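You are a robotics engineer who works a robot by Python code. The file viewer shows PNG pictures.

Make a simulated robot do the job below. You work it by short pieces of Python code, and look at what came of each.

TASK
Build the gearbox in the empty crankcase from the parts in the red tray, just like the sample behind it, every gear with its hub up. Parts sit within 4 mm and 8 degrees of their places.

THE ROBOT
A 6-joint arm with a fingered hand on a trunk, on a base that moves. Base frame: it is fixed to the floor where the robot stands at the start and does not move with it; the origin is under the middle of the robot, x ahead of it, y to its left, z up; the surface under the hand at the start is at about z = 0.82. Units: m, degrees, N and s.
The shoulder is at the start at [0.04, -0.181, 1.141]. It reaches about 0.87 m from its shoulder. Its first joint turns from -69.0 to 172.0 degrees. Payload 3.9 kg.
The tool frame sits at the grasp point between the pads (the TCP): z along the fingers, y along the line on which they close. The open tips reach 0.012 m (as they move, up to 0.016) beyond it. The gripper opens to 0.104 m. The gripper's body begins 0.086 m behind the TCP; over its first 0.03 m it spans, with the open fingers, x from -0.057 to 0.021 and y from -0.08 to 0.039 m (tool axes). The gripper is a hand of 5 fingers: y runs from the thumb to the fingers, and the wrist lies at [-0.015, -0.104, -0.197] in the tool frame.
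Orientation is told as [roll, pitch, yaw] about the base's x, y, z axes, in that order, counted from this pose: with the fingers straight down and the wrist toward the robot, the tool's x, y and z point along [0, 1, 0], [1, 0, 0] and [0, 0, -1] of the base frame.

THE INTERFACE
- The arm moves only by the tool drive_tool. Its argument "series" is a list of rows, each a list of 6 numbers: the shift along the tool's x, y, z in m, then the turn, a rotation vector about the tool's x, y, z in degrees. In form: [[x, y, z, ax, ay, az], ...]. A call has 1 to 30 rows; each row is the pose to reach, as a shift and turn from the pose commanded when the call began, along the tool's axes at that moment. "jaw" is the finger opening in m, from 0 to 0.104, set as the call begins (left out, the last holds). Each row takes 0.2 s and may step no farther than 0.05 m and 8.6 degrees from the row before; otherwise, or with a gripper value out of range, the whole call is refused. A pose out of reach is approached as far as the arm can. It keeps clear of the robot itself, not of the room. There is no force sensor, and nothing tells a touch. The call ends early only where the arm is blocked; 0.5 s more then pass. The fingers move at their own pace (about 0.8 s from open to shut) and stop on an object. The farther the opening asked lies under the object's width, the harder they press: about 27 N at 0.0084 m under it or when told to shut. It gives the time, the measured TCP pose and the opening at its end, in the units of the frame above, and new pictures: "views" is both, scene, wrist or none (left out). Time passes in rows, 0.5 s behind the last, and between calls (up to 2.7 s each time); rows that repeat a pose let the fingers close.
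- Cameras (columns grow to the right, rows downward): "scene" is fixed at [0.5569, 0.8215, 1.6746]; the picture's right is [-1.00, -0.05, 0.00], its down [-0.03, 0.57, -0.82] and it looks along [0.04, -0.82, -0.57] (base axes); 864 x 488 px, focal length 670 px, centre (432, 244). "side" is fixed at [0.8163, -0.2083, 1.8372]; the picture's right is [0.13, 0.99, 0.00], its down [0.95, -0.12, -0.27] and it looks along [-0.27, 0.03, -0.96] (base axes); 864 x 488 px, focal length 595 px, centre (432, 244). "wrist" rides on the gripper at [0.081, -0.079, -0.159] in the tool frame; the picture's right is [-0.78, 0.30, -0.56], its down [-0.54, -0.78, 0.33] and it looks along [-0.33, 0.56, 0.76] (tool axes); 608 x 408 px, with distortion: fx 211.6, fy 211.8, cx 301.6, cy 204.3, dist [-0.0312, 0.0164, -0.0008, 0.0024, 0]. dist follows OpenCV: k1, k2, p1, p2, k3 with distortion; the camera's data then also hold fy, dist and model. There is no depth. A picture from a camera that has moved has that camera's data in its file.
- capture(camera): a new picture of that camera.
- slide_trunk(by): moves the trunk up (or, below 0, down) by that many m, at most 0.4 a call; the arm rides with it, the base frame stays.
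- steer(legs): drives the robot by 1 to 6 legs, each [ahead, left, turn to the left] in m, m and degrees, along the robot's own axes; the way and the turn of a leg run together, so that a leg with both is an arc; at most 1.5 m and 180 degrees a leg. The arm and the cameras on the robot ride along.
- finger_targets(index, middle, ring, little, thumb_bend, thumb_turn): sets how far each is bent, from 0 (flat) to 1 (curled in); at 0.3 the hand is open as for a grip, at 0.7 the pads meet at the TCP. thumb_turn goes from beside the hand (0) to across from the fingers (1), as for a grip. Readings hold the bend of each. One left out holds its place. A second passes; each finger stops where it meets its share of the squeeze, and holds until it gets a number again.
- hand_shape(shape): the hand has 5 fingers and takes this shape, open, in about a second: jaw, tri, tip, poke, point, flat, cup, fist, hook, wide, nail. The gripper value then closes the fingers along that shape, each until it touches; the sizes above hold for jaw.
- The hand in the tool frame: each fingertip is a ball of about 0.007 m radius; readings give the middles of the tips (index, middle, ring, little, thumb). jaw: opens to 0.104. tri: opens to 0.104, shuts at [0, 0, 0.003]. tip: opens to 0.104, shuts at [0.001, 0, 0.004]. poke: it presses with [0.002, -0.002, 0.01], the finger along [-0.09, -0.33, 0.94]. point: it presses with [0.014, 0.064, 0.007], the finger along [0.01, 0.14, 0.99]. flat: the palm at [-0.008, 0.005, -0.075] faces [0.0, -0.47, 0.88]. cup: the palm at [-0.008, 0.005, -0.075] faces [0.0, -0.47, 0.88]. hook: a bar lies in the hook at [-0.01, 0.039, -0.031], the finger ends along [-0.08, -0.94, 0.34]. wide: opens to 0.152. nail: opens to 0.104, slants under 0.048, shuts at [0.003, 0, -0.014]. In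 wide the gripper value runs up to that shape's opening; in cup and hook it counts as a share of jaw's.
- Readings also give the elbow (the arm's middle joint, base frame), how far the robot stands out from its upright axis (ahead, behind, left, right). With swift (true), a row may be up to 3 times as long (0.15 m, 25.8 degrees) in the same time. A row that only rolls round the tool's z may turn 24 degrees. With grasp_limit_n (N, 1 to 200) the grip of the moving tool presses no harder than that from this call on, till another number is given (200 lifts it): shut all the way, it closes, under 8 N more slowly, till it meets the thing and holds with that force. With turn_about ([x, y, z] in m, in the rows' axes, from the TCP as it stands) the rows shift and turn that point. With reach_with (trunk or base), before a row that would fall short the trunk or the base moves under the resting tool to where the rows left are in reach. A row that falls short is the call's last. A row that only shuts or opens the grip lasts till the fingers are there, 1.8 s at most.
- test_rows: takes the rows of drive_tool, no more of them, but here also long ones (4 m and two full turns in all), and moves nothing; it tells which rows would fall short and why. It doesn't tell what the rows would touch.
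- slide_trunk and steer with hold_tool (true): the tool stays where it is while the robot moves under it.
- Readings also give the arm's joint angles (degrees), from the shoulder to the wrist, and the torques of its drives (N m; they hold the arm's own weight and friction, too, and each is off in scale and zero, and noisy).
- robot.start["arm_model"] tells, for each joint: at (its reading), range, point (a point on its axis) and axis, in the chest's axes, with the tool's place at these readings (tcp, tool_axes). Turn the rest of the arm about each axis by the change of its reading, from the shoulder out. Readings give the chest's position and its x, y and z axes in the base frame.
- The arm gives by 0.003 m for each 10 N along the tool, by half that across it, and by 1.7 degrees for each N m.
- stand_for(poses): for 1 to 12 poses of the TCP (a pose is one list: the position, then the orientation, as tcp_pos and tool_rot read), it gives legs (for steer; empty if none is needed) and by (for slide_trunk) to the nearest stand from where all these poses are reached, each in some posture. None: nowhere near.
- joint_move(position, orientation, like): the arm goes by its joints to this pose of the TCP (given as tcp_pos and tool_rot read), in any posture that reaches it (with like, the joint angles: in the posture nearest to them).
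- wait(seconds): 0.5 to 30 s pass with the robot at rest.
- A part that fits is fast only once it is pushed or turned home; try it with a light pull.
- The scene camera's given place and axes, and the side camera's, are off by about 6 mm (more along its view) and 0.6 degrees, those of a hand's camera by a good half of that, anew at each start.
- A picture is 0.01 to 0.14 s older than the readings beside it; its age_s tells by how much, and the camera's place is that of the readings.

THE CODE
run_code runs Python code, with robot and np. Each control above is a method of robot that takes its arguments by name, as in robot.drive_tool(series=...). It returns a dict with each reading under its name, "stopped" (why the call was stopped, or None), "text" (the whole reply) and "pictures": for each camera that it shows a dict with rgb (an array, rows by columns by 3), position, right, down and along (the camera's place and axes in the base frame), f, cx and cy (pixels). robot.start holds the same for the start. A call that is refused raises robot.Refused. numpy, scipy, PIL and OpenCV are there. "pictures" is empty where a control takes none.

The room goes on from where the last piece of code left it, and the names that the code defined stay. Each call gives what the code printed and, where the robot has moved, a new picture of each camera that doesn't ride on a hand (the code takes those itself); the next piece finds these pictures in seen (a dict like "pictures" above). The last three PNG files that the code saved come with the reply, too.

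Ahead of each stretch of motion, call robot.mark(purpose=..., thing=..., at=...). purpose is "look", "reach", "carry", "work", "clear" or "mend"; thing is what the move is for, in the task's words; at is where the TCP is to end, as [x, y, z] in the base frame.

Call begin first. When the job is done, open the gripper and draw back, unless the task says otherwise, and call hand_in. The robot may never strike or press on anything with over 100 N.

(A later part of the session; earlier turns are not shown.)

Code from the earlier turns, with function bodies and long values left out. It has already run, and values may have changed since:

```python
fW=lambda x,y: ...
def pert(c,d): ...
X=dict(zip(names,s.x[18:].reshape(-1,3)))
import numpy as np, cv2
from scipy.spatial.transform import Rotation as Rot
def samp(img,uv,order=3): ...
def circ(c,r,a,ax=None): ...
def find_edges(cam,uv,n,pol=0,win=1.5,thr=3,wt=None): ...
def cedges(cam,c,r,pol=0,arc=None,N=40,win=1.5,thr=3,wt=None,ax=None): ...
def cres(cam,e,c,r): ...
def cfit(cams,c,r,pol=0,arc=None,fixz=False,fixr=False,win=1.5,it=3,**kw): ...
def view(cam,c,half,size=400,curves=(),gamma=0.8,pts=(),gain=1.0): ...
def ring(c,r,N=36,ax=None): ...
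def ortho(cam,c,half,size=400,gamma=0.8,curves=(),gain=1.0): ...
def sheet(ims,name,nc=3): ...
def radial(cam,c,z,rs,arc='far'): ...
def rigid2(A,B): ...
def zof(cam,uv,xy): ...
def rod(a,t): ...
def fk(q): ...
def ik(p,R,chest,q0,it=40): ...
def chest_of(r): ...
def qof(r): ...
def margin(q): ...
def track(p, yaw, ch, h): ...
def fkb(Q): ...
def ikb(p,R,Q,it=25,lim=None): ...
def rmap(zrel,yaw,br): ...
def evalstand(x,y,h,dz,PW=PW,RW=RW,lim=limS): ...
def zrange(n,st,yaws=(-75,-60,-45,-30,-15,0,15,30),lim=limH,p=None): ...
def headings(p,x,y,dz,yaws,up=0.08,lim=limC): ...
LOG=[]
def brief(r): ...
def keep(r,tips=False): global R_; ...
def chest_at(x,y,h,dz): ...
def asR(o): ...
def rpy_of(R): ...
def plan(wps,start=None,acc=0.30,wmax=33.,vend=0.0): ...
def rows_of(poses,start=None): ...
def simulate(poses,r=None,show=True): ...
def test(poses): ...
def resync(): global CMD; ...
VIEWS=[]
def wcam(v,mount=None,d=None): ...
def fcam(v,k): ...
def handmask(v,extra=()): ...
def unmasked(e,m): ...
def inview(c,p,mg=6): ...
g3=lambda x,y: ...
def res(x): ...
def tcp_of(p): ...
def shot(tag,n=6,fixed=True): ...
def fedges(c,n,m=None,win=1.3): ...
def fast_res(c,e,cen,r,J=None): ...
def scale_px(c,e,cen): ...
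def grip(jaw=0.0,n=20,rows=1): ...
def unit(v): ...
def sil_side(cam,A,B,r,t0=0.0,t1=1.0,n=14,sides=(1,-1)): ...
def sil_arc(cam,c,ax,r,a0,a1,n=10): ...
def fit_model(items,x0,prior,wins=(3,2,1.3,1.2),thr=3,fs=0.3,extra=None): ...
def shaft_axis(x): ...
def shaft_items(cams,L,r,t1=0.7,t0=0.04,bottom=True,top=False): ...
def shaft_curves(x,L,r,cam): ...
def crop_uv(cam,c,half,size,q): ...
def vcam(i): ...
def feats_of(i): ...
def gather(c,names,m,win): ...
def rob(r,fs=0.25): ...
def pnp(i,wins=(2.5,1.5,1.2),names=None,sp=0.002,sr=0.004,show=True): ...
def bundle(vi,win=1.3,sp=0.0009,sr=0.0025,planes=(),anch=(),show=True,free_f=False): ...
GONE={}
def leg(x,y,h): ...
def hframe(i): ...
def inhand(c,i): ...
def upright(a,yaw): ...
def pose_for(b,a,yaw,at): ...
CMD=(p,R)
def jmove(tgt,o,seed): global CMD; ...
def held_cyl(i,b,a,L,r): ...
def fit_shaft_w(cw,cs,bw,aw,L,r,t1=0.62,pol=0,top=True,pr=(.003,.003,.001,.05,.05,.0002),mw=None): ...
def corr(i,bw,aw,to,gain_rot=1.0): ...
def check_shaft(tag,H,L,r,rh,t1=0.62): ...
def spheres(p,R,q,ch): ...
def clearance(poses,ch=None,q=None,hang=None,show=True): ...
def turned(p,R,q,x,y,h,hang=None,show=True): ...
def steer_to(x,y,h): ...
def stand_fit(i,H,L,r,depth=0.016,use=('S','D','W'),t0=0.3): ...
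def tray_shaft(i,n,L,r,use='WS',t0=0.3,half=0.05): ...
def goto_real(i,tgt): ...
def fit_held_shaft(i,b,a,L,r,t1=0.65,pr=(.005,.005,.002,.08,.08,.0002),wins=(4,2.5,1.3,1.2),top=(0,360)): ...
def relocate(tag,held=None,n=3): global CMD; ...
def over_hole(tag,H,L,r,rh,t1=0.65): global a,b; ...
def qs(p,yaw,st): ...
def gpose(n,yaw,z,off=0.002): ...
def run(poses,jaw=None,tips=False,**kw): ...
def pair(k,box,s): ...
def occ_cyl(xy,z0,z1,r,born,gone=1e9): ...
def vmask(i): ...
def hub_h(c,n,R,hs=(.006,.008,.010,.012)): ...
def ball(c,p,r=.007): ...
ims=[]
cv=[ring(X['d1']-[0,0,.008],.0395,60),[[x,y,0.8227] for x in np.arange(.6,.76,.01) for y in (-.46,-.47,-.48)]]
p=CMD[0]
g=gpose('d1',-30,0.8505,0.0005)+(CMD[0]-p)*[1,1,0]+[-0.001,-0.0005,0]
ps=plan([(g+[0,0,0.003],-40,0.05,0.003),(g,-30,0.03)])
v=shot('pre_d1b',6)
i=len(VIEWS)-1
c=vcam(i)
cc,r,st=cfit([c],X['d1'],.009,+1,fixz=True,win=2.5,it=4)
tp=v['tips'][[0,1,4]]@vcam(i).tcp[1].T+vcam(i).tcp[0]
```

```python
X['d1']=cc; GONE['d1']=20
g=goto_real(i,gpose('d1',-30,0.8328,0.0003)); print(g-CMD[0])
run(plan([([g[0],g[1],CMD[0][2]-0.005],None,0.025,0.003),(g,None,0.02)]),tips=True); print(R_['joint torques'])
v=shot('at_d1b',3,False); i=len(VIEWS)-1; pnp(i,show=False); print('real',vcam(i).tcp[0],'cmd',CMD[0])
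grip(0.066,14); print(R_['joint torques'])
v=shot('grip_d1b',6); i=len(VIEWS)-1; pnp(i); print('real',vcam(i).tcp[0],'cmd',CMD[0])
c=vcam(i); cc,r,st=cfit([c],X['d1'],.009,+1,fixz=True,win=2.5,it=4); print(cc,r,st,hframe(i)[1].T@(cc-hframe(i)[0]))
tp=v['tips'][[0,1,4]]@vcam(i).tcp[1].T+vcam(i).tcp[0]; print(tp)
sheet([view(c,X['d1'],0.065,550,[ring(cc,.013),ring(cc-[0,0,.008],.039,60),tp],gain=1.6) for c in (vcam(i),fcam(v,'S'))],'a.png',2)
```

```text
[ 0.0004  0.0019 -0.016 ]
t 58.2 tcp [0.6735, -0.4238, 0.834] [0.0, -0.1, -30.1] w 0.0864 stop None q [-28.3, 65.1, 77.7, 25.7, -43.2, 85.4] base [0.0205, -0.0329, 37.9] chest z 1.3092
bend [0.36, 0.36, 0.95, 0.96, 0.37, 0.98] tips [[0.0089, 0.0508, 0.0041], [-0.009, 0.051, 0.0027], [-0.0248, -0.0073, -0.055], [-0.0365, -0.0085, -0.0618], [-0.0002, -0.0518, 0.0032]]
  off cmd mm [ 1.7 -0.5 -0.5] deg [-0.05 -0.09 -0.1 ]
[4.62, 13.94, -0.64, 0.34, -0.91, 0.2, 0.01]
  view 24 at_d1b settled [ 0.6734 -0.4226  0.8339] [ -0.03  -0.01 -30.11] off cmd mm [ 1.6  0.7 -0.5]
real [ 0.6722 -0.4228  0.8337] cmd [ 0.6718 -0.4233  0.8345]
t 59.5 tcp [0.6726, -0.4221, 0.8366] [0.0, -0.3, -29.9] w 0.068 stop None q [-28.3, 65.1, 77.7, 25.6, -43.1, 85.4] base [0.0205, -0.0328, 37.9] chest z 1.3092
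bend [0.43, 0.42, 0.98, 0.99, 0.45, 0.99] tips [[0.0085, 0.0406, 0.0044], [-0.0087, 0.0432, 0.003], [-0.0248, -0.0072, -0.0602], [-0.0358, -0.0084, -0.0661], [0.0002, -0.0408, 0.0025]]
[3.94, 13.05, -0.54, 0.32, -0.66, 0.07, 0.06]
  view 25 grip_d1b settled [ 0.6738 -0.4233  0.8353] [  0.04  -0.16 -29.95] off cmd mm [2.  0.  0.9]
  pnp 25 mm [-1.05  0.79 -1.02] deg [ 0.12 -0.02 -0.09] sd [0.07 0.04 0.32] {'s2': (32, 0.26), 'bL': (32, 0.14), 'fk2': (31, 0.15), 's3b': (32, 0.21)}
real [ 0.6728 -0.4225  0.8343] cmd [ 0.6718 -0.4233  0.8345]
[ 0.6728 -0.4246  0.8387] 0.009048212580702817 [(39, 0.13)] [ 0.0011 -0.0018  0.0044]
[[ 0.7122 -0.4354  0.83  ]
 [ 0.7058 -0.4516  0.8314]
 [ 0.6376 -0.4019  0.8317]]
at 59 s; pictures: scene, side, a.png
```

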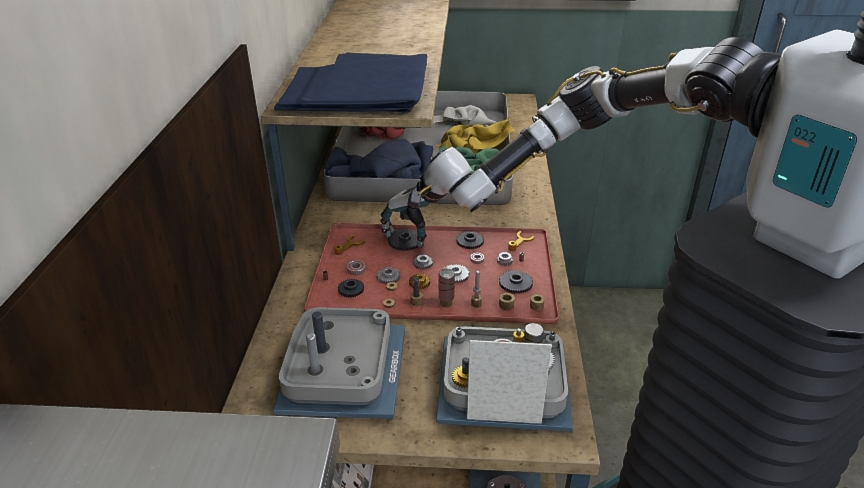

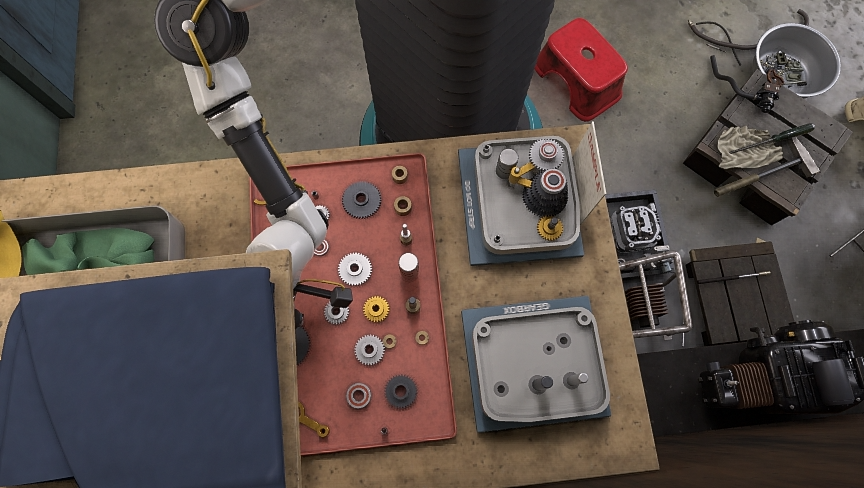

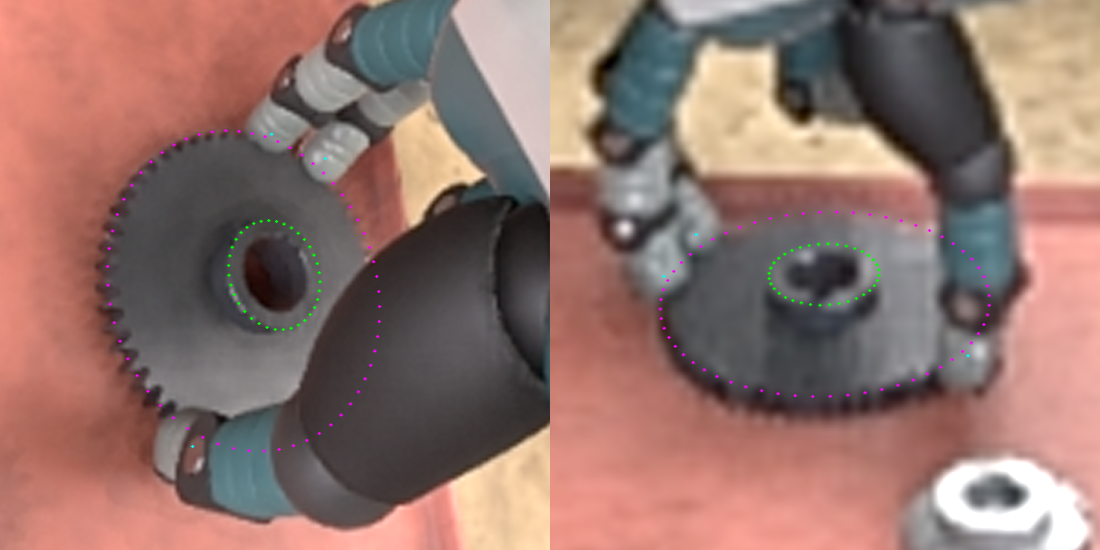

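```python
robot.mark(purpose='carry',thing='largest dark gear',at=[0.7907,-0.0258,0.877])
gb=hframe(i)[1].T@(cc-hframe(i)[0]); print(gb)
ps=plan([(CMD[0]+[0,0.001,0.016],None,0.025)]); clearance(ps); run(ps,tips=True); print(R_['joint torques'])
v=shot('lift_d1',6); i=len(VIEWS)-1
def held_gear(i,gb,Rg,ga=(0,0,1.)):
    pt,RH=hframe(i); ga=np.array(ga); return [np.vstack([ring(gb-.008*ga,Rg+.003,20,ga),ring(gb-.016*ga,Rg+.003,20,ga)])@RH.T+pt]
v['held']=held_gear(i,gb,.039); pnp(i); print('real',vcam(i).tcp[0],'cmd',CMD[0])
def gear_curves(gb,Rg,rb,ga=(0,0,1.)):
    ga=unit(ga); return [ring(gb,.013,30,ga),ring(gb-.008*ga,Rg,60,ga),ring(gb,rb,24,ga),ring(gb-.016*ga,Rg,60,ga)]
sheet([view(inhand(c,i),gb,0.06,550,gear_curves(gb,.039,.009),gain=1.6) for c in (vcam(i),fcam(v,'S'))],'a.png',2)
```

```text
[ 0.0011 -0.0018  0.0044]
rows 4 err 0.0 qmin [-31.  64.  77.  26. -43.  83.] qmax [-27.  69.  79.  28. -42.  88.] qend [-31.  69.  79.  28. -42.  88.] near {'bracket': (0.031, 3, 10), 'table': (0.028, 0, 3)}
t 60.9 tcp [0.6734, -0.4223, 0.8514] [0.1, 0.0, -29.9] w 0.0647 stop None q [-35.0, 71.3, 80.8, 28.1, -41.4, 92.2] base [0.0205, -0.0328, 37.9] chest z 1.3092
bend [0.45, 0.45, 0.97, 0.98, 0.46, 0.99] tips [[0.0083, 0.0402, 0.0042], [-0.0096, 0.0402, 0.0045], [-0.0249, -0.0067, -0.0573], [-0.0372, -0.0086, -0.0632], [0.0002, -0.0408, 0.0025]]
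  off cmd mm [ 1.6 -0.   0.9] deg [ 0.09 -0.05  0.1 ]
[4.95, 14.55, -0.77, -0.61, -0.87, -0.02, 0.0]
  view 26 lift_d1 settled [ 0.6736 -0.4215  0.8497] [  0.02   0.15 -30.11] off cmd mm [ 1.8  0.8 -0.7]
<string>:19: RuntimeWarning: invalid value encountered in cast
  pnp 26 mm [-0.91  0.06  0.25] deg [ 0.08  0.19 -0.03] sd [0.08 0.04 0.23] {'d4': (17, 0.24), 's2': (32, 0.29), 'gold': (19, 0.38), 'ringA': (21, 0.3), 'bL': (32, 0.13), 'fk2': (31, 0.13), 's3b': (32, 0.22)}
real [ 0.6726 -0.4214  0.85  ] cmd [ 0.6718 -0.4223  0.8505]
at 61 s; pictures: scene, side, a.png
```

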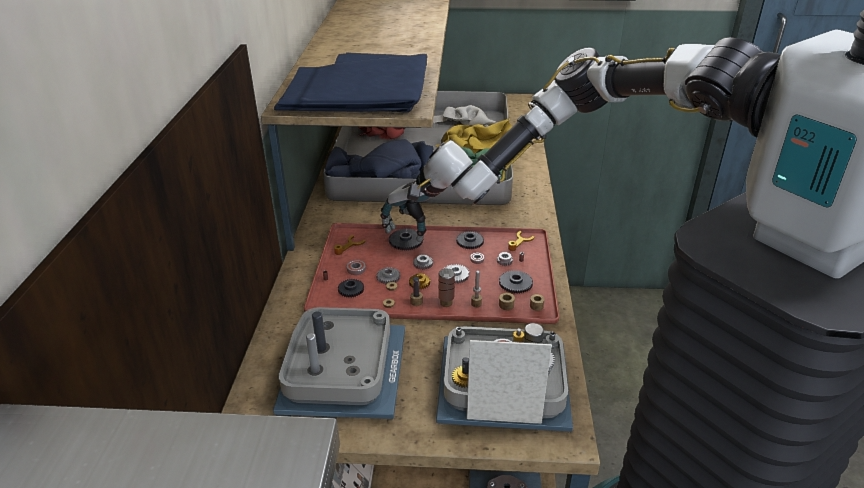

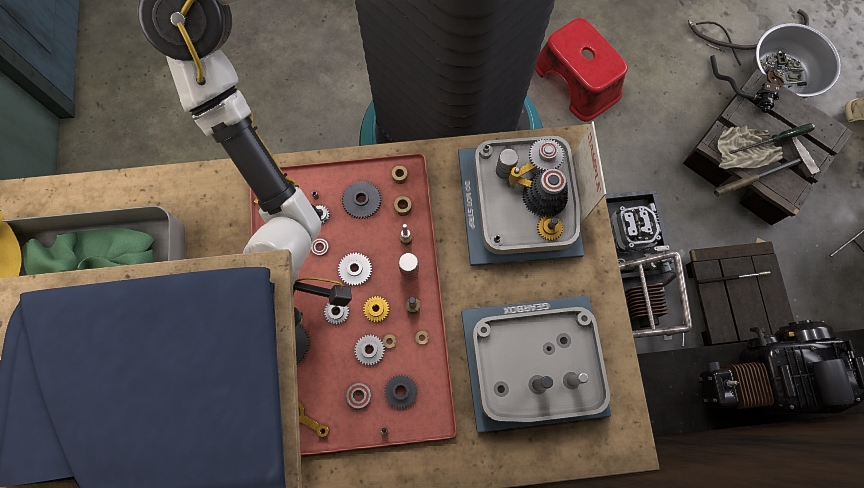

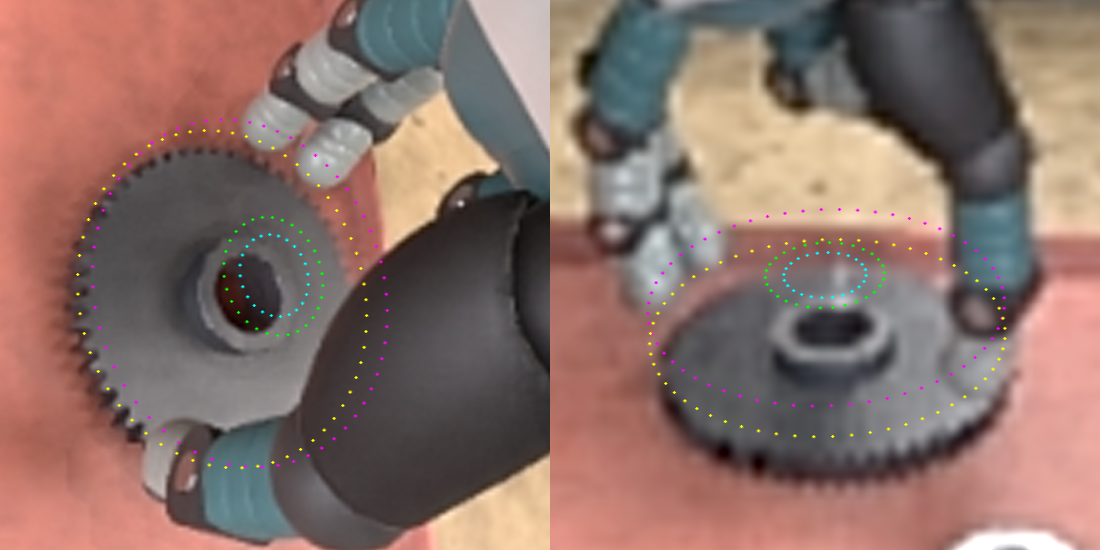

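```python
c=vcam(i); cc,r,st=cfit([c],X['d1'],.009,+1,fixz=True,win=2.5,it=4); print(cc,r,st); X['d1']=cc
robot.mark(purpose='mend',thing='largest dark gear',at=[0.6728,-0.4249,0.832])
g=goto_real(i,gpose('d1',-30,0.8275,0.0008)); print(g-CMD[0])
ps=plan([([g[0],g[1],CMD[0][2]-0.004],None,0.02,0.003),(g,None,0.02)])
run(ps,jaw=0.083,tips=True); print(R_['joint torques'])
v=shot('at_d1c',3,False); i=len(VIEWS)-1; pnp(i,show=False); print('real',vcam(i).tcp[0],'cmd',CMD[0])
grip(0.060,25); print(R_['joint torques'])
v=shot('grip_d1c',6); i=len(VIEWS)-1; pnp(i); print('real',vcam(i).tcp[0],'cmd',CMD[0])
c=vcam(i); cc,r,st=cfit([c],X['d1'],.009,+1,fixz=True,win=2.5,it=4); gb=hframe(i)[1].T@(cc-hframe(i)[0]); print(cc,r,st,gb)
tp=v['tips'][[0,1,4]]@vcam(i).tcp[1].T+vcam(i).tcp[0]; print(tp,np.linalg.norm((tp-cc)[:,:2],axis=1))
sheet([view(c,X['d1'],0.06,550,[ring(cc,.013),ring(cc-[0,0,.008],.039,60),tp],gain=1.6) for c in (vcam(i),fcam(v,'S'))],'a.png',2)
```

```text
[ 0.6714 -0.4266  0.8387] 0.009293515180667213 [(40, 0.12)]
[-0.002  -0.0048 -0.0225]
t 62.6 tcp [0.6713, -0.4286, 0.8347] [0.0, -0.5, -29.8] w 0.082 stop None q [-28.0, 64.6, 76.6, 25.3, -42.3, 84.8] base [0.0205, -0.0328, 37.9] chest z 1.3083
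bend [0.38, 0.39, 0.95, 0.96, 0.39, 0.98] tips [[0.0083, 0.0489, 0.0037], [-0.0098, 0.0475, 0.0034], [-0.0244, -0.0067, -0.0565], [-0.0358, -0.0081, -0.061], [-0.0004, -0.0507, 0.0032]]
  off cmd mm [ 1.5 -1.5  6.7] deg [-0.25 -0.43  0.2 ]
[2.92, 10.52, -0.54, 0.51, -0.09, 0.18, -0.02]
  view 27 at_d1c settled [ 0.6722 -0.4278  0.8333] [ -0.07  -0.48 -30.05] off cmd mm [ 2.3 -0.8  5.3]
real [ 0.6716 -0.4274  0.8331] cmd [ 0.6698 -0.4271  0.828 ]
t 63.3 tcp [0.6725, -0.4297, 0.8354] [0.0, -0.5, -29.8] w 0.0739 stop None q [-27.9, 64.7, 76.5, 25.6, -42.3, 84.5] base [0.0205, -0.0329, 37.9] chest z 1.3083
bend [0.43, 0.41, 0.95, 0.96, 0.42, 0.99] tips [[0.0086, 0.0416, 0.0035], [-0.0087, 0.045, 0.0036], [-0.0244, -0.0067, -0.0565], [-0.0358, -0.0081, -0.061], [0.0006, -0.0445, 0.0028]]
[1.19, 9.01, -0.47, 0.88, 0.44, 0.05, -0.11]
  view 28 grip_d1c settled [ 0.6731 -0.4271  0.8331] [ -0.02  -0.45 -29.92] off cmd mm [ 3.3 -0.   5.2]
  pnp 28 mm [-0.38 -0.24  0.42] deg [ 0.22 -0.03 -0.06] sd [0.07 0.04 0.32] {'s2': (32, 0.28), 'bL': (32, 0.08), 'fk2': (31, 0.11), 's3b': (32, 0.19)}
real [ 0.6727 -0.4273  0.8336] cmd [ 0.6698 -0.4271  0.828 ]
[ 0.6719 -0.4261  0.8387] 0.00898879888708883 [(37, 0.14)] [-0.0013  0.0007  0.0052]
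[[ 0.7131 -0.4407  0.8303]
 [ 0.7074 -0.4574  0.8302]
 [ 0.6345 -0.4046  0.8305]] [0.0437 0.0473 0.0431]
at 63 s; pictures: scene, side, a.png
```

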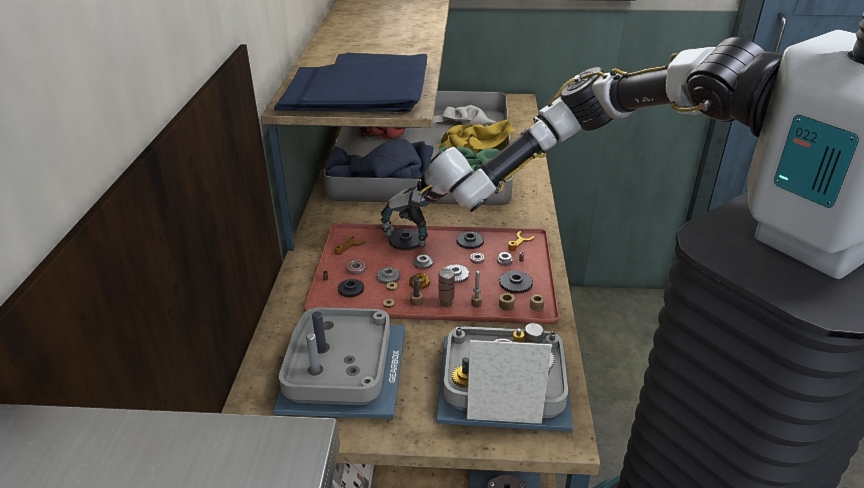

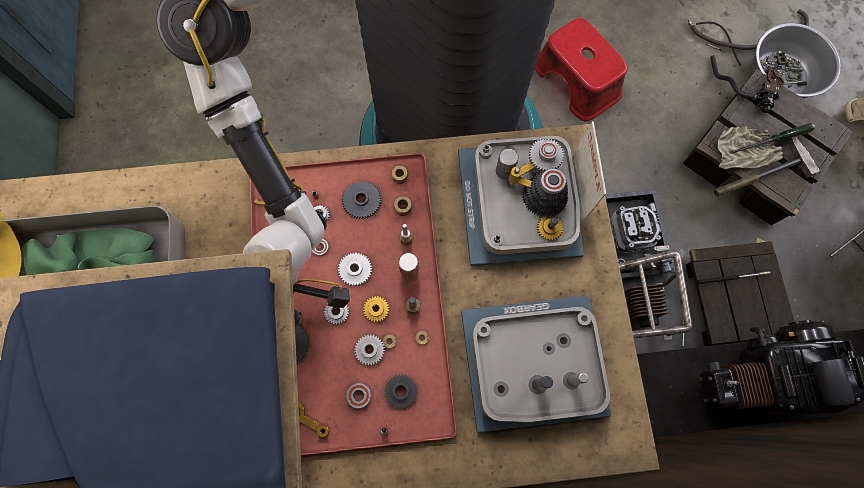

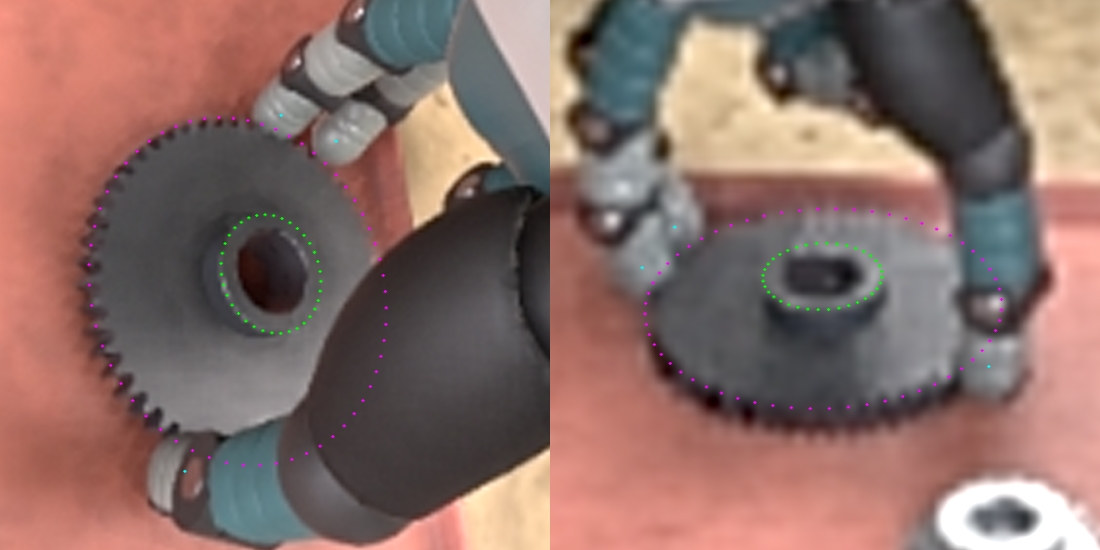

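```python
def state(tag,n,Rg=None,rb=.009,fixed=False,z=None):
    global gb
    v=shot(tag,4,fixed); i=len(VIEWS)-1; pnp(i,show=False); c=vcam(i)
    cc,r,st=cfit([c],X[n],rb,+1,fixz=True,win=2.5,it=4); gb=hframe(i)[1].T@(cc-hframe(i)[0])
    tp=v['tips'][[0,1,4]]@c.tcp[1].T+c.tcp[0]
    print('real',c.tcp[0],'cmd',CMD[0],'torq',R_['joint torques'],'\n gear',cc,round(r,4),st,'in hand',gb,'\n tips z',tp[:,2],'radial',np.linalg.norm((tp-cc)[:,:2],axis=1)); return i,cc
run(plan([(CMD[0]+[0.0015,0,0.004],None,0.006)]),tips=True)
i,cc=state('ease_d1','d1')
view_=view(vcam(i),X['d1'],0.06,550,[ring(cc,.013),ring(cc-[0,0,.008],.039,60)],gain=1.6); sheet([view_],'a.png',1)
```

```text
t 64.7 tcp [0.6726, -0.4267, 0.8363] [0.1, -0.1, -29.9] w 0.0681 stop None q [-28.2, 65.1, 76.8, 26.3, -42.4, 84.6] base [0.0204, -0.0328, 37.9] chest z 1.3081
bend [0.45, 0.45, 0.97, 0.98, 0.43, 0.99] tips [[0.009, 0.0399, 0.0039], [-0.0095, 0.0402, 0.0028], [-0.0255, -0.0074, -0.0582], [-0.0364, -0.0082, -0.0635], [0.0003, -0.0429, 0.0024]]
  off cmd mm [1.3 0.4 4.3] deg [ 0.04 -0.14  0.1 ]
  view 29 ease_d1 settled [ 0.6741 -0.4273  0.8339] [  0.01  -0.03 -30.  ] off cmd mm [ 2.8 -0.2  1.9]
real [ 0.6727 -0.4264  0.8338] cmd [ 0.6713 -0.4271  0.832 ] torq [2.82, 13.66, -0.63, 0.83, -0.52, 0.17, 0.05] 
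 gear [ 0.6717 -0.426   0.8387] 0.0091 [(40, 0.13)] in hand [-0.0011 -0.0001  0.0049] 
 tips z [0.8299 0.8309 0.8314] radial [0.042  0.0423 0.0418]
at 65 s; pictures: scene, side, a.png
```

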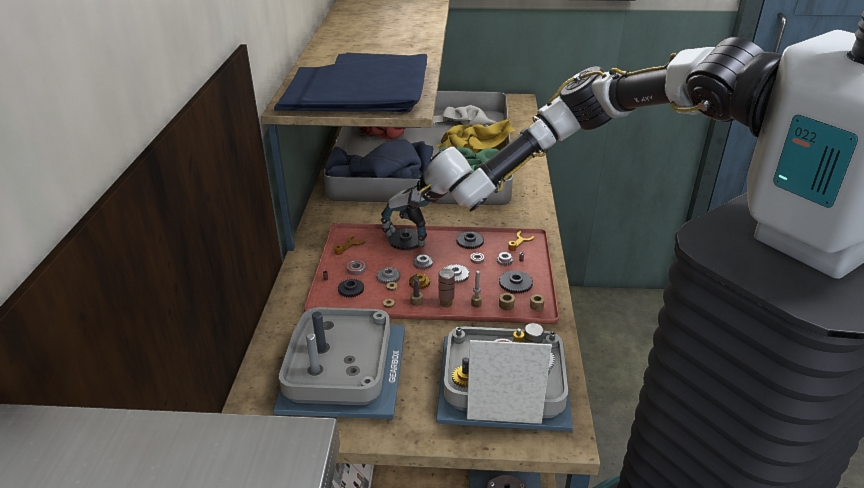

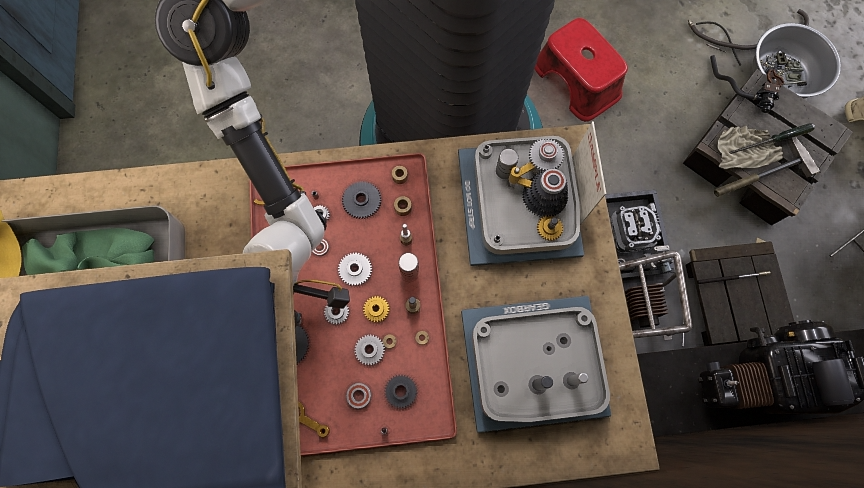

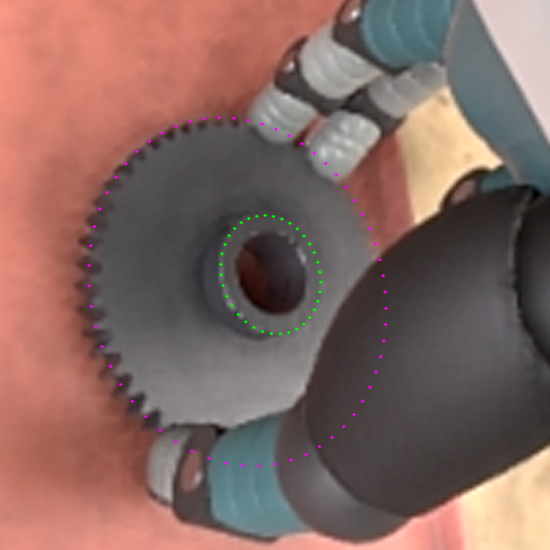

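```python
ps=plan([(CMD[0]+[0.0005,0.001,0.016],None,0.02)]); run(ps,tips=True); print(R_['joint torques'])
v=shot('lift_d1c',6); i=len(VIEWS)-1
v['held']=held_gear(i,gb,.039); pnp(i,show=False); print('real',vcam(i).tcp[0],'cmd',CMD[0])
sheet([view(inhand(c,i),gb,0.06,550,gear_curves(gb,.039,.009),gain=1.6) for c in (vcam(i),fcam(v,'S'))],'a.png',2)
```

```text
t 66.2 tcp [0.6724, -0.426, 0.8472] [0.1, 0.0, -29.9] w 0.0487 stop None q [-34.0, 70.2, 79.7, 27.9, -41.1, 90.8] base [0.0205, -0.0329, 37.9] chest z 1.3079
bend [0.51, 0.51, 1.0, 1.0, 0.52, 1.0] tips [[0.0095, 0.0313, 0.0039], [-0.0088, 0.0307, 0.0035], [-0.0246, -0.0041, -0.0648], [-0.0366, -0.0059, -0.0693], [-0.0004, -0.0319, 0.0032]]
  off cmd mm [ 0.6  0.1 -0.8] deg [ 0.09 -0.05  0.1 ]
[4.06, 14.93, -0.54, -0.27, -0.87, 0.11, 0.02]
  view 30 lift_d1c settled [ 0.6724 -0.4265  0.8466] [  0.07   0.13 -30.03] off cmd mm [ 0.6 -0.5 -1.4]
real [ 0.6729 -0.4258  0.8461] cmd [ 0.6718 -0.4261  0.848 ]
at 66 s; pictures: scene, side, a.png
```

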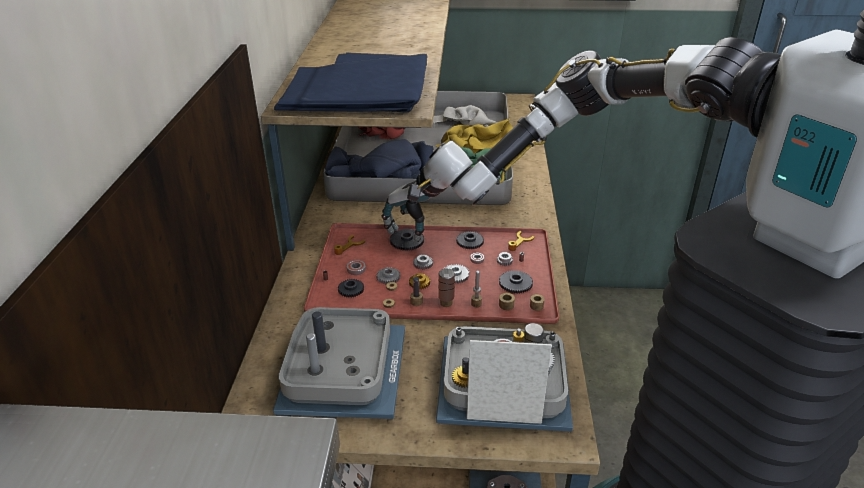

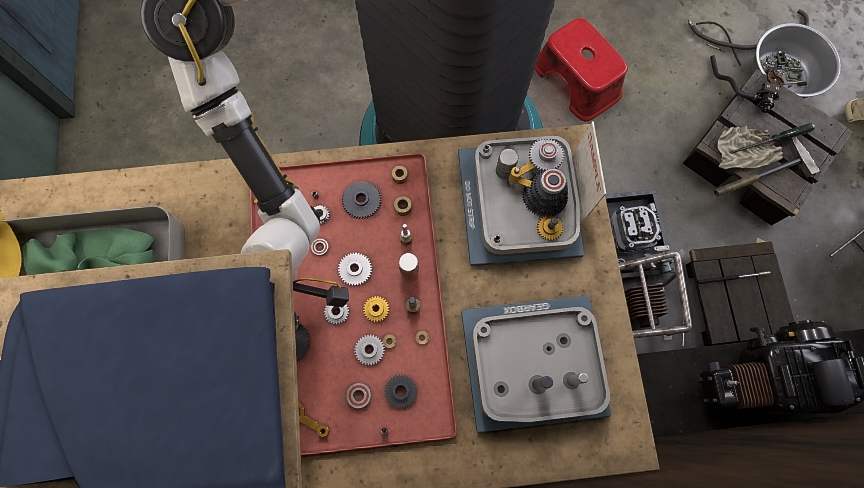

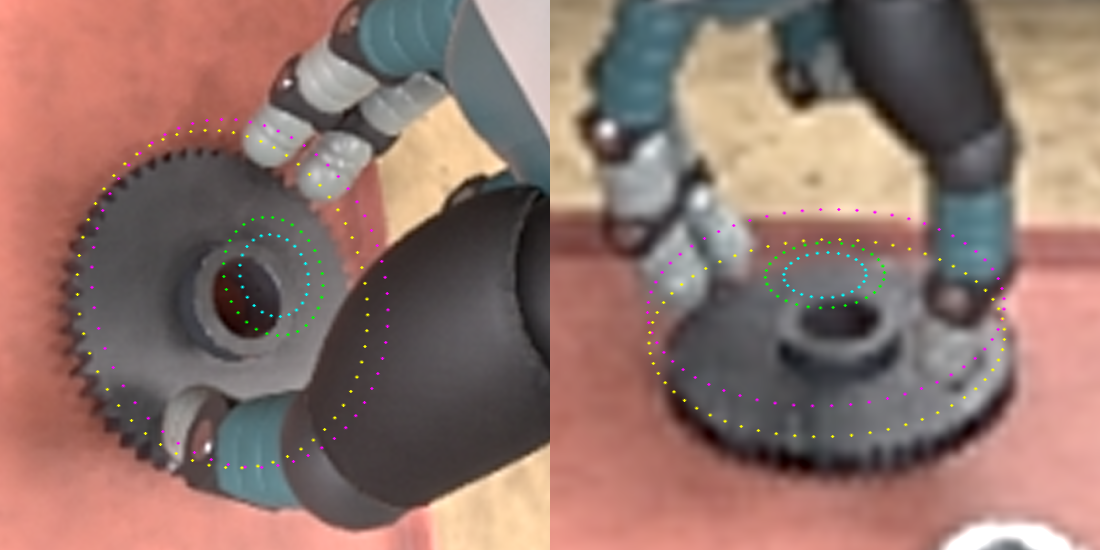

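```python
def tipfit(c,p,r,a0,a1,win=2.0):
    """outline of a fingertip ball over image angles a0..a1 (deg, 0=right, 90=down); returns offset in mm (right, down) and radius"""
    uv=c.proj(p); e1=unit(np.cross(p-c.pos,c.R[1])); e1*=np.sign(e1@c.R[0]); e2=unit(np.cross(unit(p-c.pos),e1)); e2*=np.sign(e2@c.R[1])
    a=np.radians(np.linspace(a0,a1,17))[:,None]; O=np.cos(a)*e1+np.sin(a)*e2; T=-np.sin(a)*e1+np.cos(a)*e2
    fun=lambda x,cam:(p+x[0]*e1+x[1]*e2+(r+x[2])*O,T,O)
    x,sd,st,E=fit_model([(c,None,fun,0,None,0.25)],[0,0,0],[.003,.003,.0004],wins=(win,1.3,1.2),thr=2.5)
    return x,st[0],fun(x,c)[0]
ims=[]
for j,t in ((20,0),(20,1),(21,0),(21,1),(23,0),(23,1),(26,0),(26,1),(13,0),(13,1),(30,0),(30,1)):
    c=vcam(j); p=c.tcp[1]@VIEWS[j]['tips'][t]+c.tcp[0]; x,st,cv=tipfit(c,p,.007,20 if t==0 else 30,190 if t==0 else 170); print(j,t,np.round(x*1000,2),st)
    ims.append(view(c,p,0.014,250,[ball(c,p),cv],gain=1.3))
for j,t in ((13,0),(13,4),(12,0),(12,4),(23,0),(23,4),(2,0),(2,4),(1,0),(1,4),(15,0),(15,4)):
    c=fcam(VIEWS[j],'S'); cc=vcam(j); p=cc.tcp[1]@VIEWS[j]['tips'][t]+cc.tcp[0]; x,st,cv=tipfit(c,p,.007,*((-10,120) if t==0 else (50,200))); print('S',j,t,np.round(x*1000,2),st)
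    ims.append(view(c,p,0.014,250,[ball(c,p),cv],gain=1.2))
sheet(ims,'a.png',6)
```

```text
20 0 [ 0.34 -0.14 -0.12] (17, 0.25)
20 1 [-0.78 -0.43  0.2 ] (17, 0.2)
21 0 [-0.53 -0.45 -0.03] (17, 0.1)
21 1 [-0.02  0.1  -0.12] (16, 0.1)
23 0 [ 0.96 -1.44  0.05] (16, 0.19)
23 1 [ 0.76 -0.7  -0.03] (17, 0.12)
26 0 [-0.01 -0.63  0.07] (17, 0.18)
26 1 [-0.24 -1.02  0.14] (17, 0.15)
13 0 [ 1.38 -1.52  1.02] (15, 0.39)
13 1 [-1.   -0.71  0.04] (17, 0.38)
30 0 [ 1.64 -2.24 -0.03] (17, 0.14)
30 1 [-0.98 -0.46 -0.84] (7, 0.69)
S 13 0 [-1.2  -0.58  0.55] (15, 0.33)
S 13 4 [-0.25 -0.23  1.29] (17, 0.46)
S 12 0 [-1.03 -0.05  0.57] (13, 0.25)
S 12 4 [-1.21  0.29  0.36] (16, 0.12)
S 23 0 [-0.78 -3.01 -0.73] (17, 0.26)
S 23 4 [-2.23 -0.93 -0.12] (14, 0.43)
S 2 0 [-0.84 -0.38  0.39] (17, 0.17)
S 2 4 [-2.66  2.02  0.22] (16, 0.39)
S 1 0 [ 1.81 -4.18 -0.02] (14, 0.21)
S 1 4 [-0.96  0.53  0.83] (16, 0.29)
S 15 0 [-0.53 -0.17 -0.45] (16, 0.15)
S 15 4 [ 2.22  0.91 -0.04] (15, 0.16)
at 66 s; pictures: a.png
```

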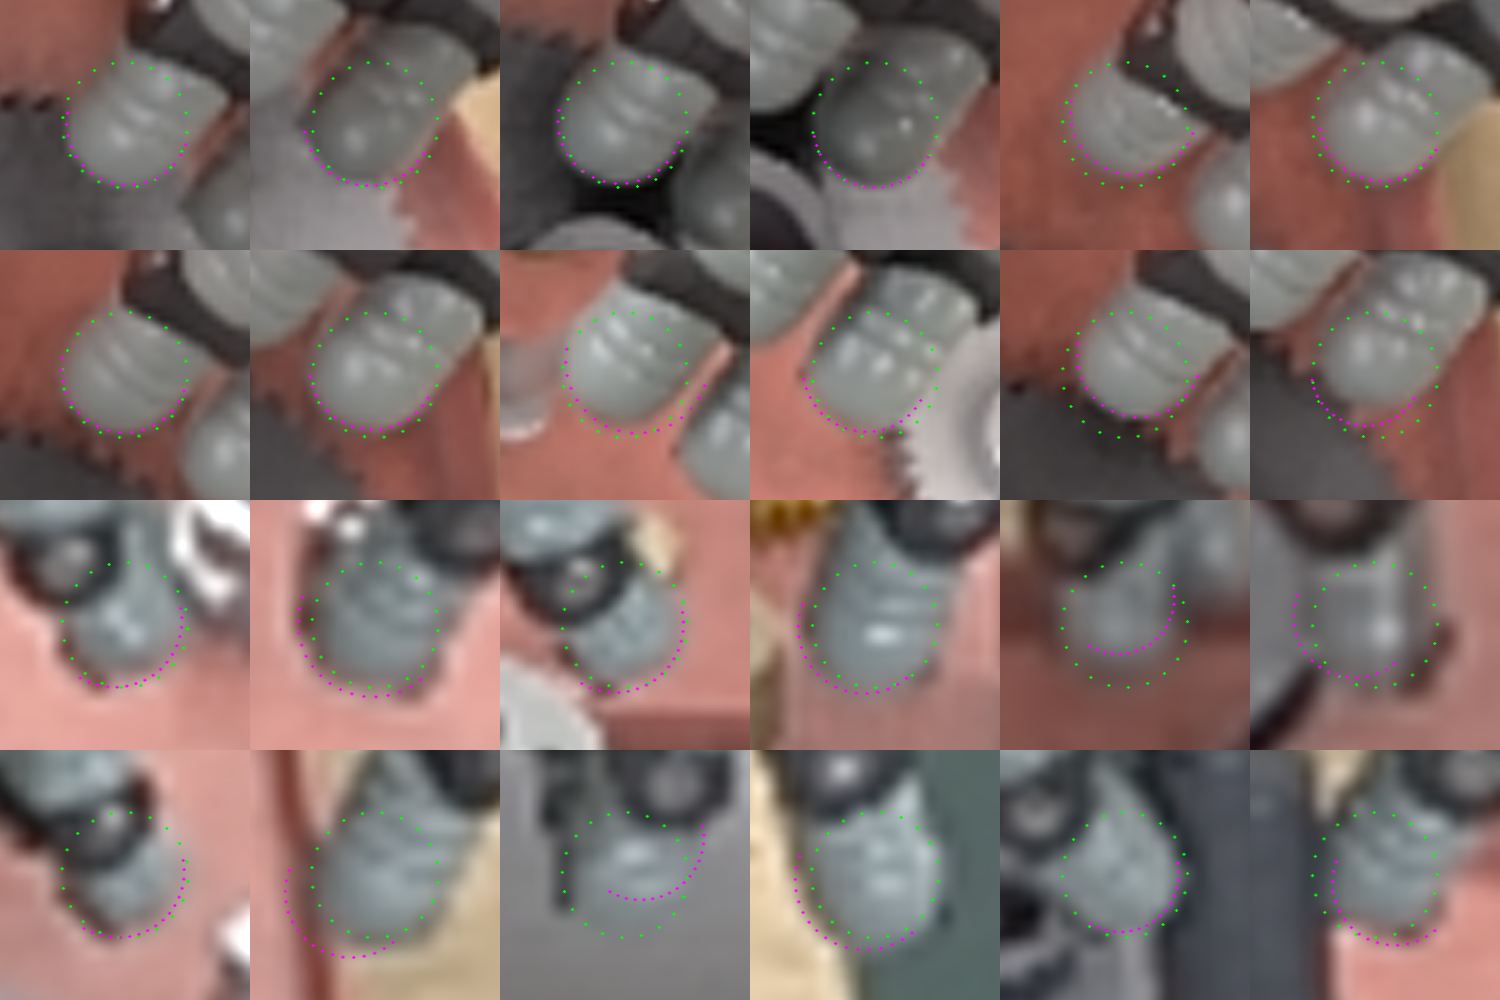

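```python
i=30; c=vcam(i); cc,r,st=cfit([c],X['d1']+[-0.004,0.002,0],.009,+1,fixz=True,win=3,it=4); print(cc,r,st); X['d1']=cc
robot.mark(purpose='mend',thing='largest dark gear',at=[float(cc[0]),float(cc[1]),0.83])
g=goto_real(i,gpose('d1',-50,0.862,0.0))
ps=plan([(g,-50,0.05)]); clearance(ps); run(ps)
keep(robot.hand_shape(shape='nail'),True)
run(plan([(CMD[0]-[0,0,0.010],None,0.012)]),jaw=0.038,tips=True)
v=shot('nail_d1',6); i=len(VIEWS)-1; pnp(i,show=False); print('real',vcam(i).tcp[0],'cmd',CMD[0],R_['joint torques'])
tp=v['tips'][[0,1,4]]@vcam(i).tcp[1].T+vcam(i).tcp[0]; print(tp)
sheet([view(c,X['d1']+[0,0,.012],0.045,600,[ring(cc,.013)]+[ball(c,p) for p in tp],gain=1.5) for c in (vcam(i),fcam(v,'S'))],'a.png',2)
```

```text
[ 0.669  -0.4254  0.8387] 0.009239240560245986 [(40, 0.16)]
rows 4 err 0.0 qmin [-31.  66.  80.  28. -62.  92.] qmax [-24.  69.  81.  28. -46.  99.] qend [-24.  66.  81.  28. -62.  99.] near {'shelf': (0.023, 3, 10), 'bracket': (0.012, 3, 10)}
t 67.6 tcp [0.6677, -0.4259, 0.8649] [0.2, -0.2, -49.8] w 0.0598 stop None q [-27.4, 68.7, 82.7, 29.1, -60.4, 102.4] base [0.0205, -0.0328, 37.9] chest z 1.3079
  off cmd mm [-0.3 -0.2  1. ] deg [-0.02 -0.28  0.2 ]
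t 68.5 tcp [0.6676, -0.4261, 0.8648] [0.1, -0.2, -49.9] w 0.0908 stop None q [-27.3, 68.7, 82.7, 29.0, -60.4, 102.2] base [0.0205, -0.0328, 37.9] chest z 1.3079
bend [0.3, 0.9, 0.95, 0.96, 0.36, 0.98] tips [[-0.0001, 0.0589, 0.0015], [-0.0086, -0.004, -0.043], [-0.025, -0.0071, -0.0564], [-0.0362, -0.0079, -0.0619], [-0.0007, -0.0584, 0.0006]]
t 70.1 tcp [0.6684, -0.4248, 0.8549] [0.1, -0.1, -49.9] w 0.0395 stop None q [-23.5, 64.9, 80.5, 26.6, -61.2, 98.9] base [0.0205, -0.0328, 37.9] chest z 1.3079
bend [0.67, 0.93, 0.96, 0.96, 0.44, 1.0] tips [[0.0024, 0.0247, -0.015], [-0.0084, -0.0043, -0.0476], [-0.025, -0.0071, -0.0564], [-0.0362, -0.0079, -0.0619], [0.0007, -0.0263, -0.0156]]
  off cmd mm [0.4 0.9 1. ] deg [-0.01 -0.14  0.1 ]
  view 31 nail_d1 settled [ 0.6687 -0.4257  0.8538] [  0.14   0.   -49.86] off cmd mm [ 0.7 -0.1 -0.1]
real [ 0.6688 -0.4255  0.8539] cmd [ 0.668  -0.4257  0.8539] [5.18, 15.37, -0.57, 0.93, -1.25, 0.01, 0.09]
[[ 0.6865 -0.4429  0.8689]
 [ 0.6595 -0.4277  0.9015]
 [ 0.6523 -0.405   0.8695]]
at 70 s; pictures: scene, side, a.png
```

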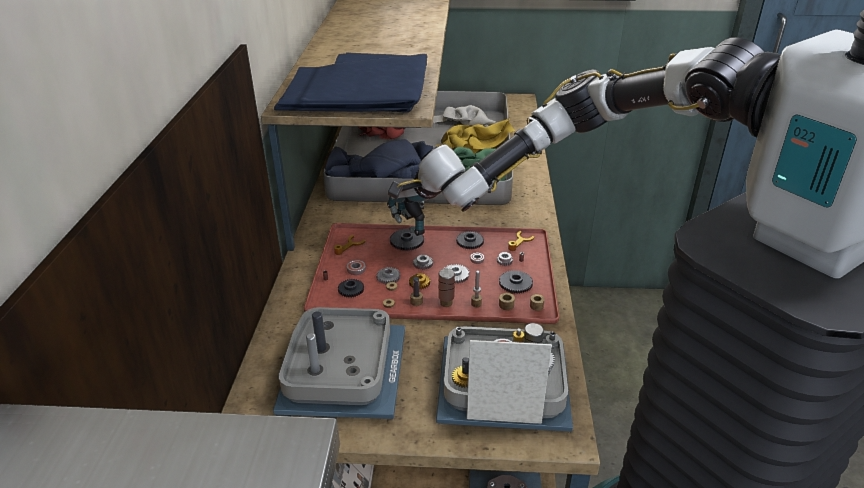

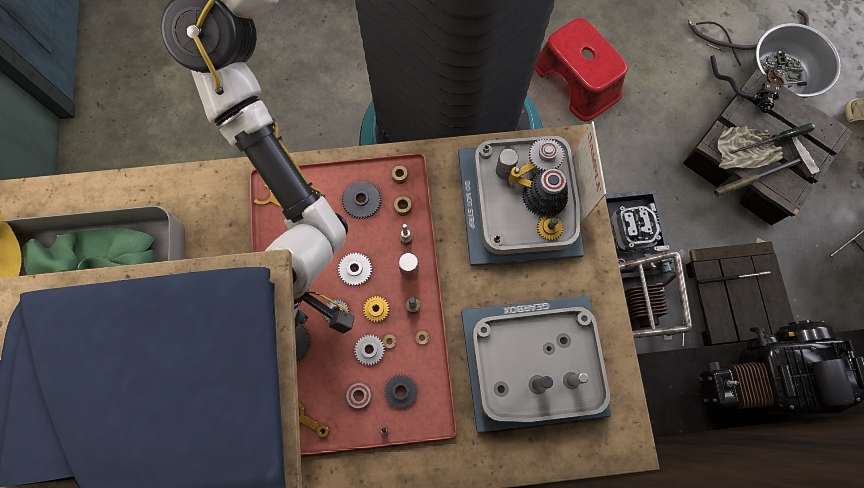

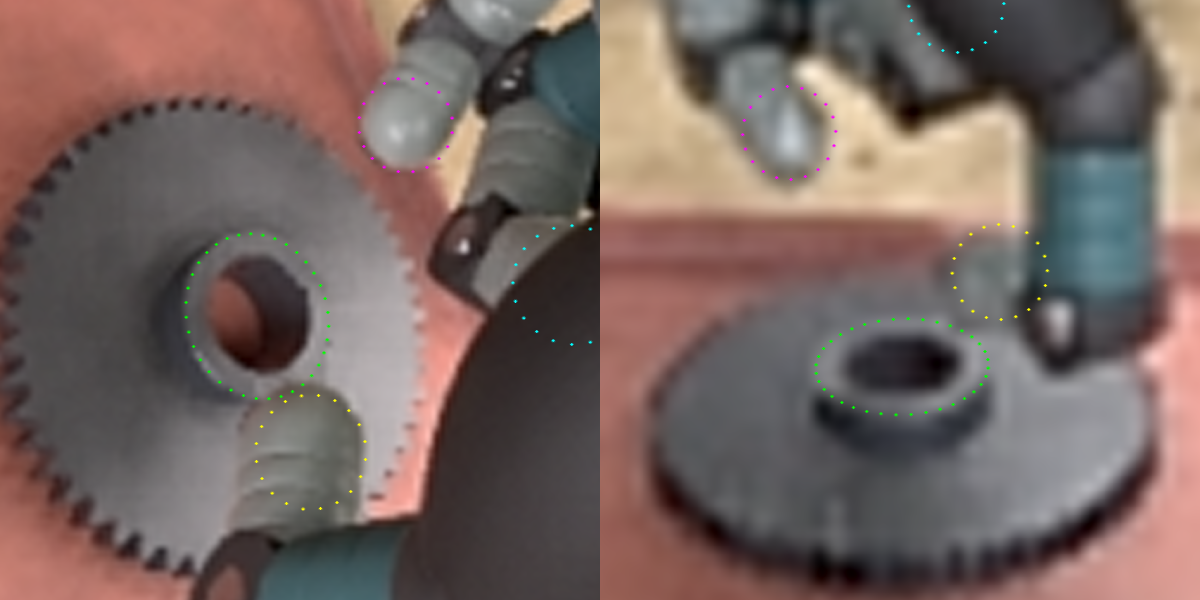

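```python
def npose(xy,yaw,z,off=(-0.0008,0.002)):
    return np.r_[np.asarray(xy)[:2]-Rot.from_euler('z',yaw,degrees=True).as_matrix()[:2,:2]@np.array(off),z]
c=vcam(i); cc,r,st=cfit([c],X['d1'],.009,+1,fixz=True,win=2,it=4); X['d1']=cc
g=goto_real(i,npose(cc,-50,0.8222)); print(g-CMD[0])
run(plan([([g[0],g[1],CMD[0][2]-0.008],None,0.04,0.005),(g+[0,0,0.008],None,0.04),(g,None,0.015)]),jaw=0.037,tips=True)
i,cc=state('nail_at_d1','d1')
grip(0.0,10)
i,cc=state('nail_grip_d1','d1',fixed=True); v=VIEWS[i]
tp=v['tips'][[0,4]]@vcam(i).tcp[1].T+vcam(i).tcp[0]
sheet([view(c,X['d1'],0.04,550,[ring(cc,.013)]+[ball(c,p) for p in tp],gain=1.5) for c in (vcam(i),fcam(v,'S'))],'a.png',2)
```

```text
[-0.0007 -0.0021 -0.0317]
t 71.9 tcp [0.6677, -0.4287, 0.8244] [0.1, -0.3, -49.9] w 0.0368 stop None q [-16.3, 57.0, 73.9, 20.2, -60.1, 93.0] base [0.0205, -0.0329, 37.9] chest z 1.3087
bend [0.66, 0.93, 0.95, 0.96, 0.46, 1.0] tips [[0.0021, 0.0257, -0.0138], [-0.0089, -0.0039, -0.0463], [-0.0254, -0.0067, -0.0557], [-0.0358, -0.0078, -0.0611], [0.0007, -0.0263, -0.0156]]
  off cmd mm [ 0.4 -1.   2.2] deg [-0.17 -0.27  0.1 ]
  view 32 nail_at_d1 settled [ 0.6676 -0.4281  0.8251] [  0.07  -0.1  -49.89] off cmd mm [ 0.3 -0.3  2.9]
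real [ 0.6677 -0.4278  0.8242] cmd [ 0.6673 -0.4277  0.8222] torq [5.15, 13.43, -0.76, 2.22, -0.74, 0.14, 0.02] 
 gear [ 0.6689 -0.4255  0.8387] 0.0091 [(38, 0.22)] in hand [-0.001   0.0024  0.0145] 
 tips z [0.838  0.8705 0.8398] radial [0.0267 0.0118 0.0254]
t 72.6 tcp [0.6678, -0.4286, 0.8243] [0.1, -0.2, -49.9] w 0.0265 stop None q [-16.3, 57.0, 73.8, 20.3, -60.0, 92.8] base [0.0205, -0.0328, 37.9] chest z 1.3086
bend [0.72, 0.93, 0.95, 0.96, 0.5, 1.0] tips [[0.0018, 0.0185, -0.0137], [-0.0089, -0.0039, -0.0463], [-0.0254, -0.0067, -0.0557], [-0.0358, -0.0078, -0.0611], [0.0026, -0.0219, -0.0151]]
  view 33 nail_grip_d1 settled [ 0.6678 -0.4281  0.825 ] [  0.1   -0.03 -49.86] off cmd mm [ 0.5 -0.3  2.8]
real [ 0.6678 -0.4277  0.8241] cmd [ 0.6673 -0.4277  0.8222] torq [4.63, 13.68, -0.6, 1.61, -0.63, 0.16, -0.01] 
 gear [ 0.6689 -0.4256  0.8387] 0.0091 [(36, 0.16)] in hand [-0.001   0.0022  0.0146] 
 tips z [0.8378 0.8704 0.8392] radial [0.0195 0.0116 0.0209]
at 73 s; pictures: scene, side, a.png
```

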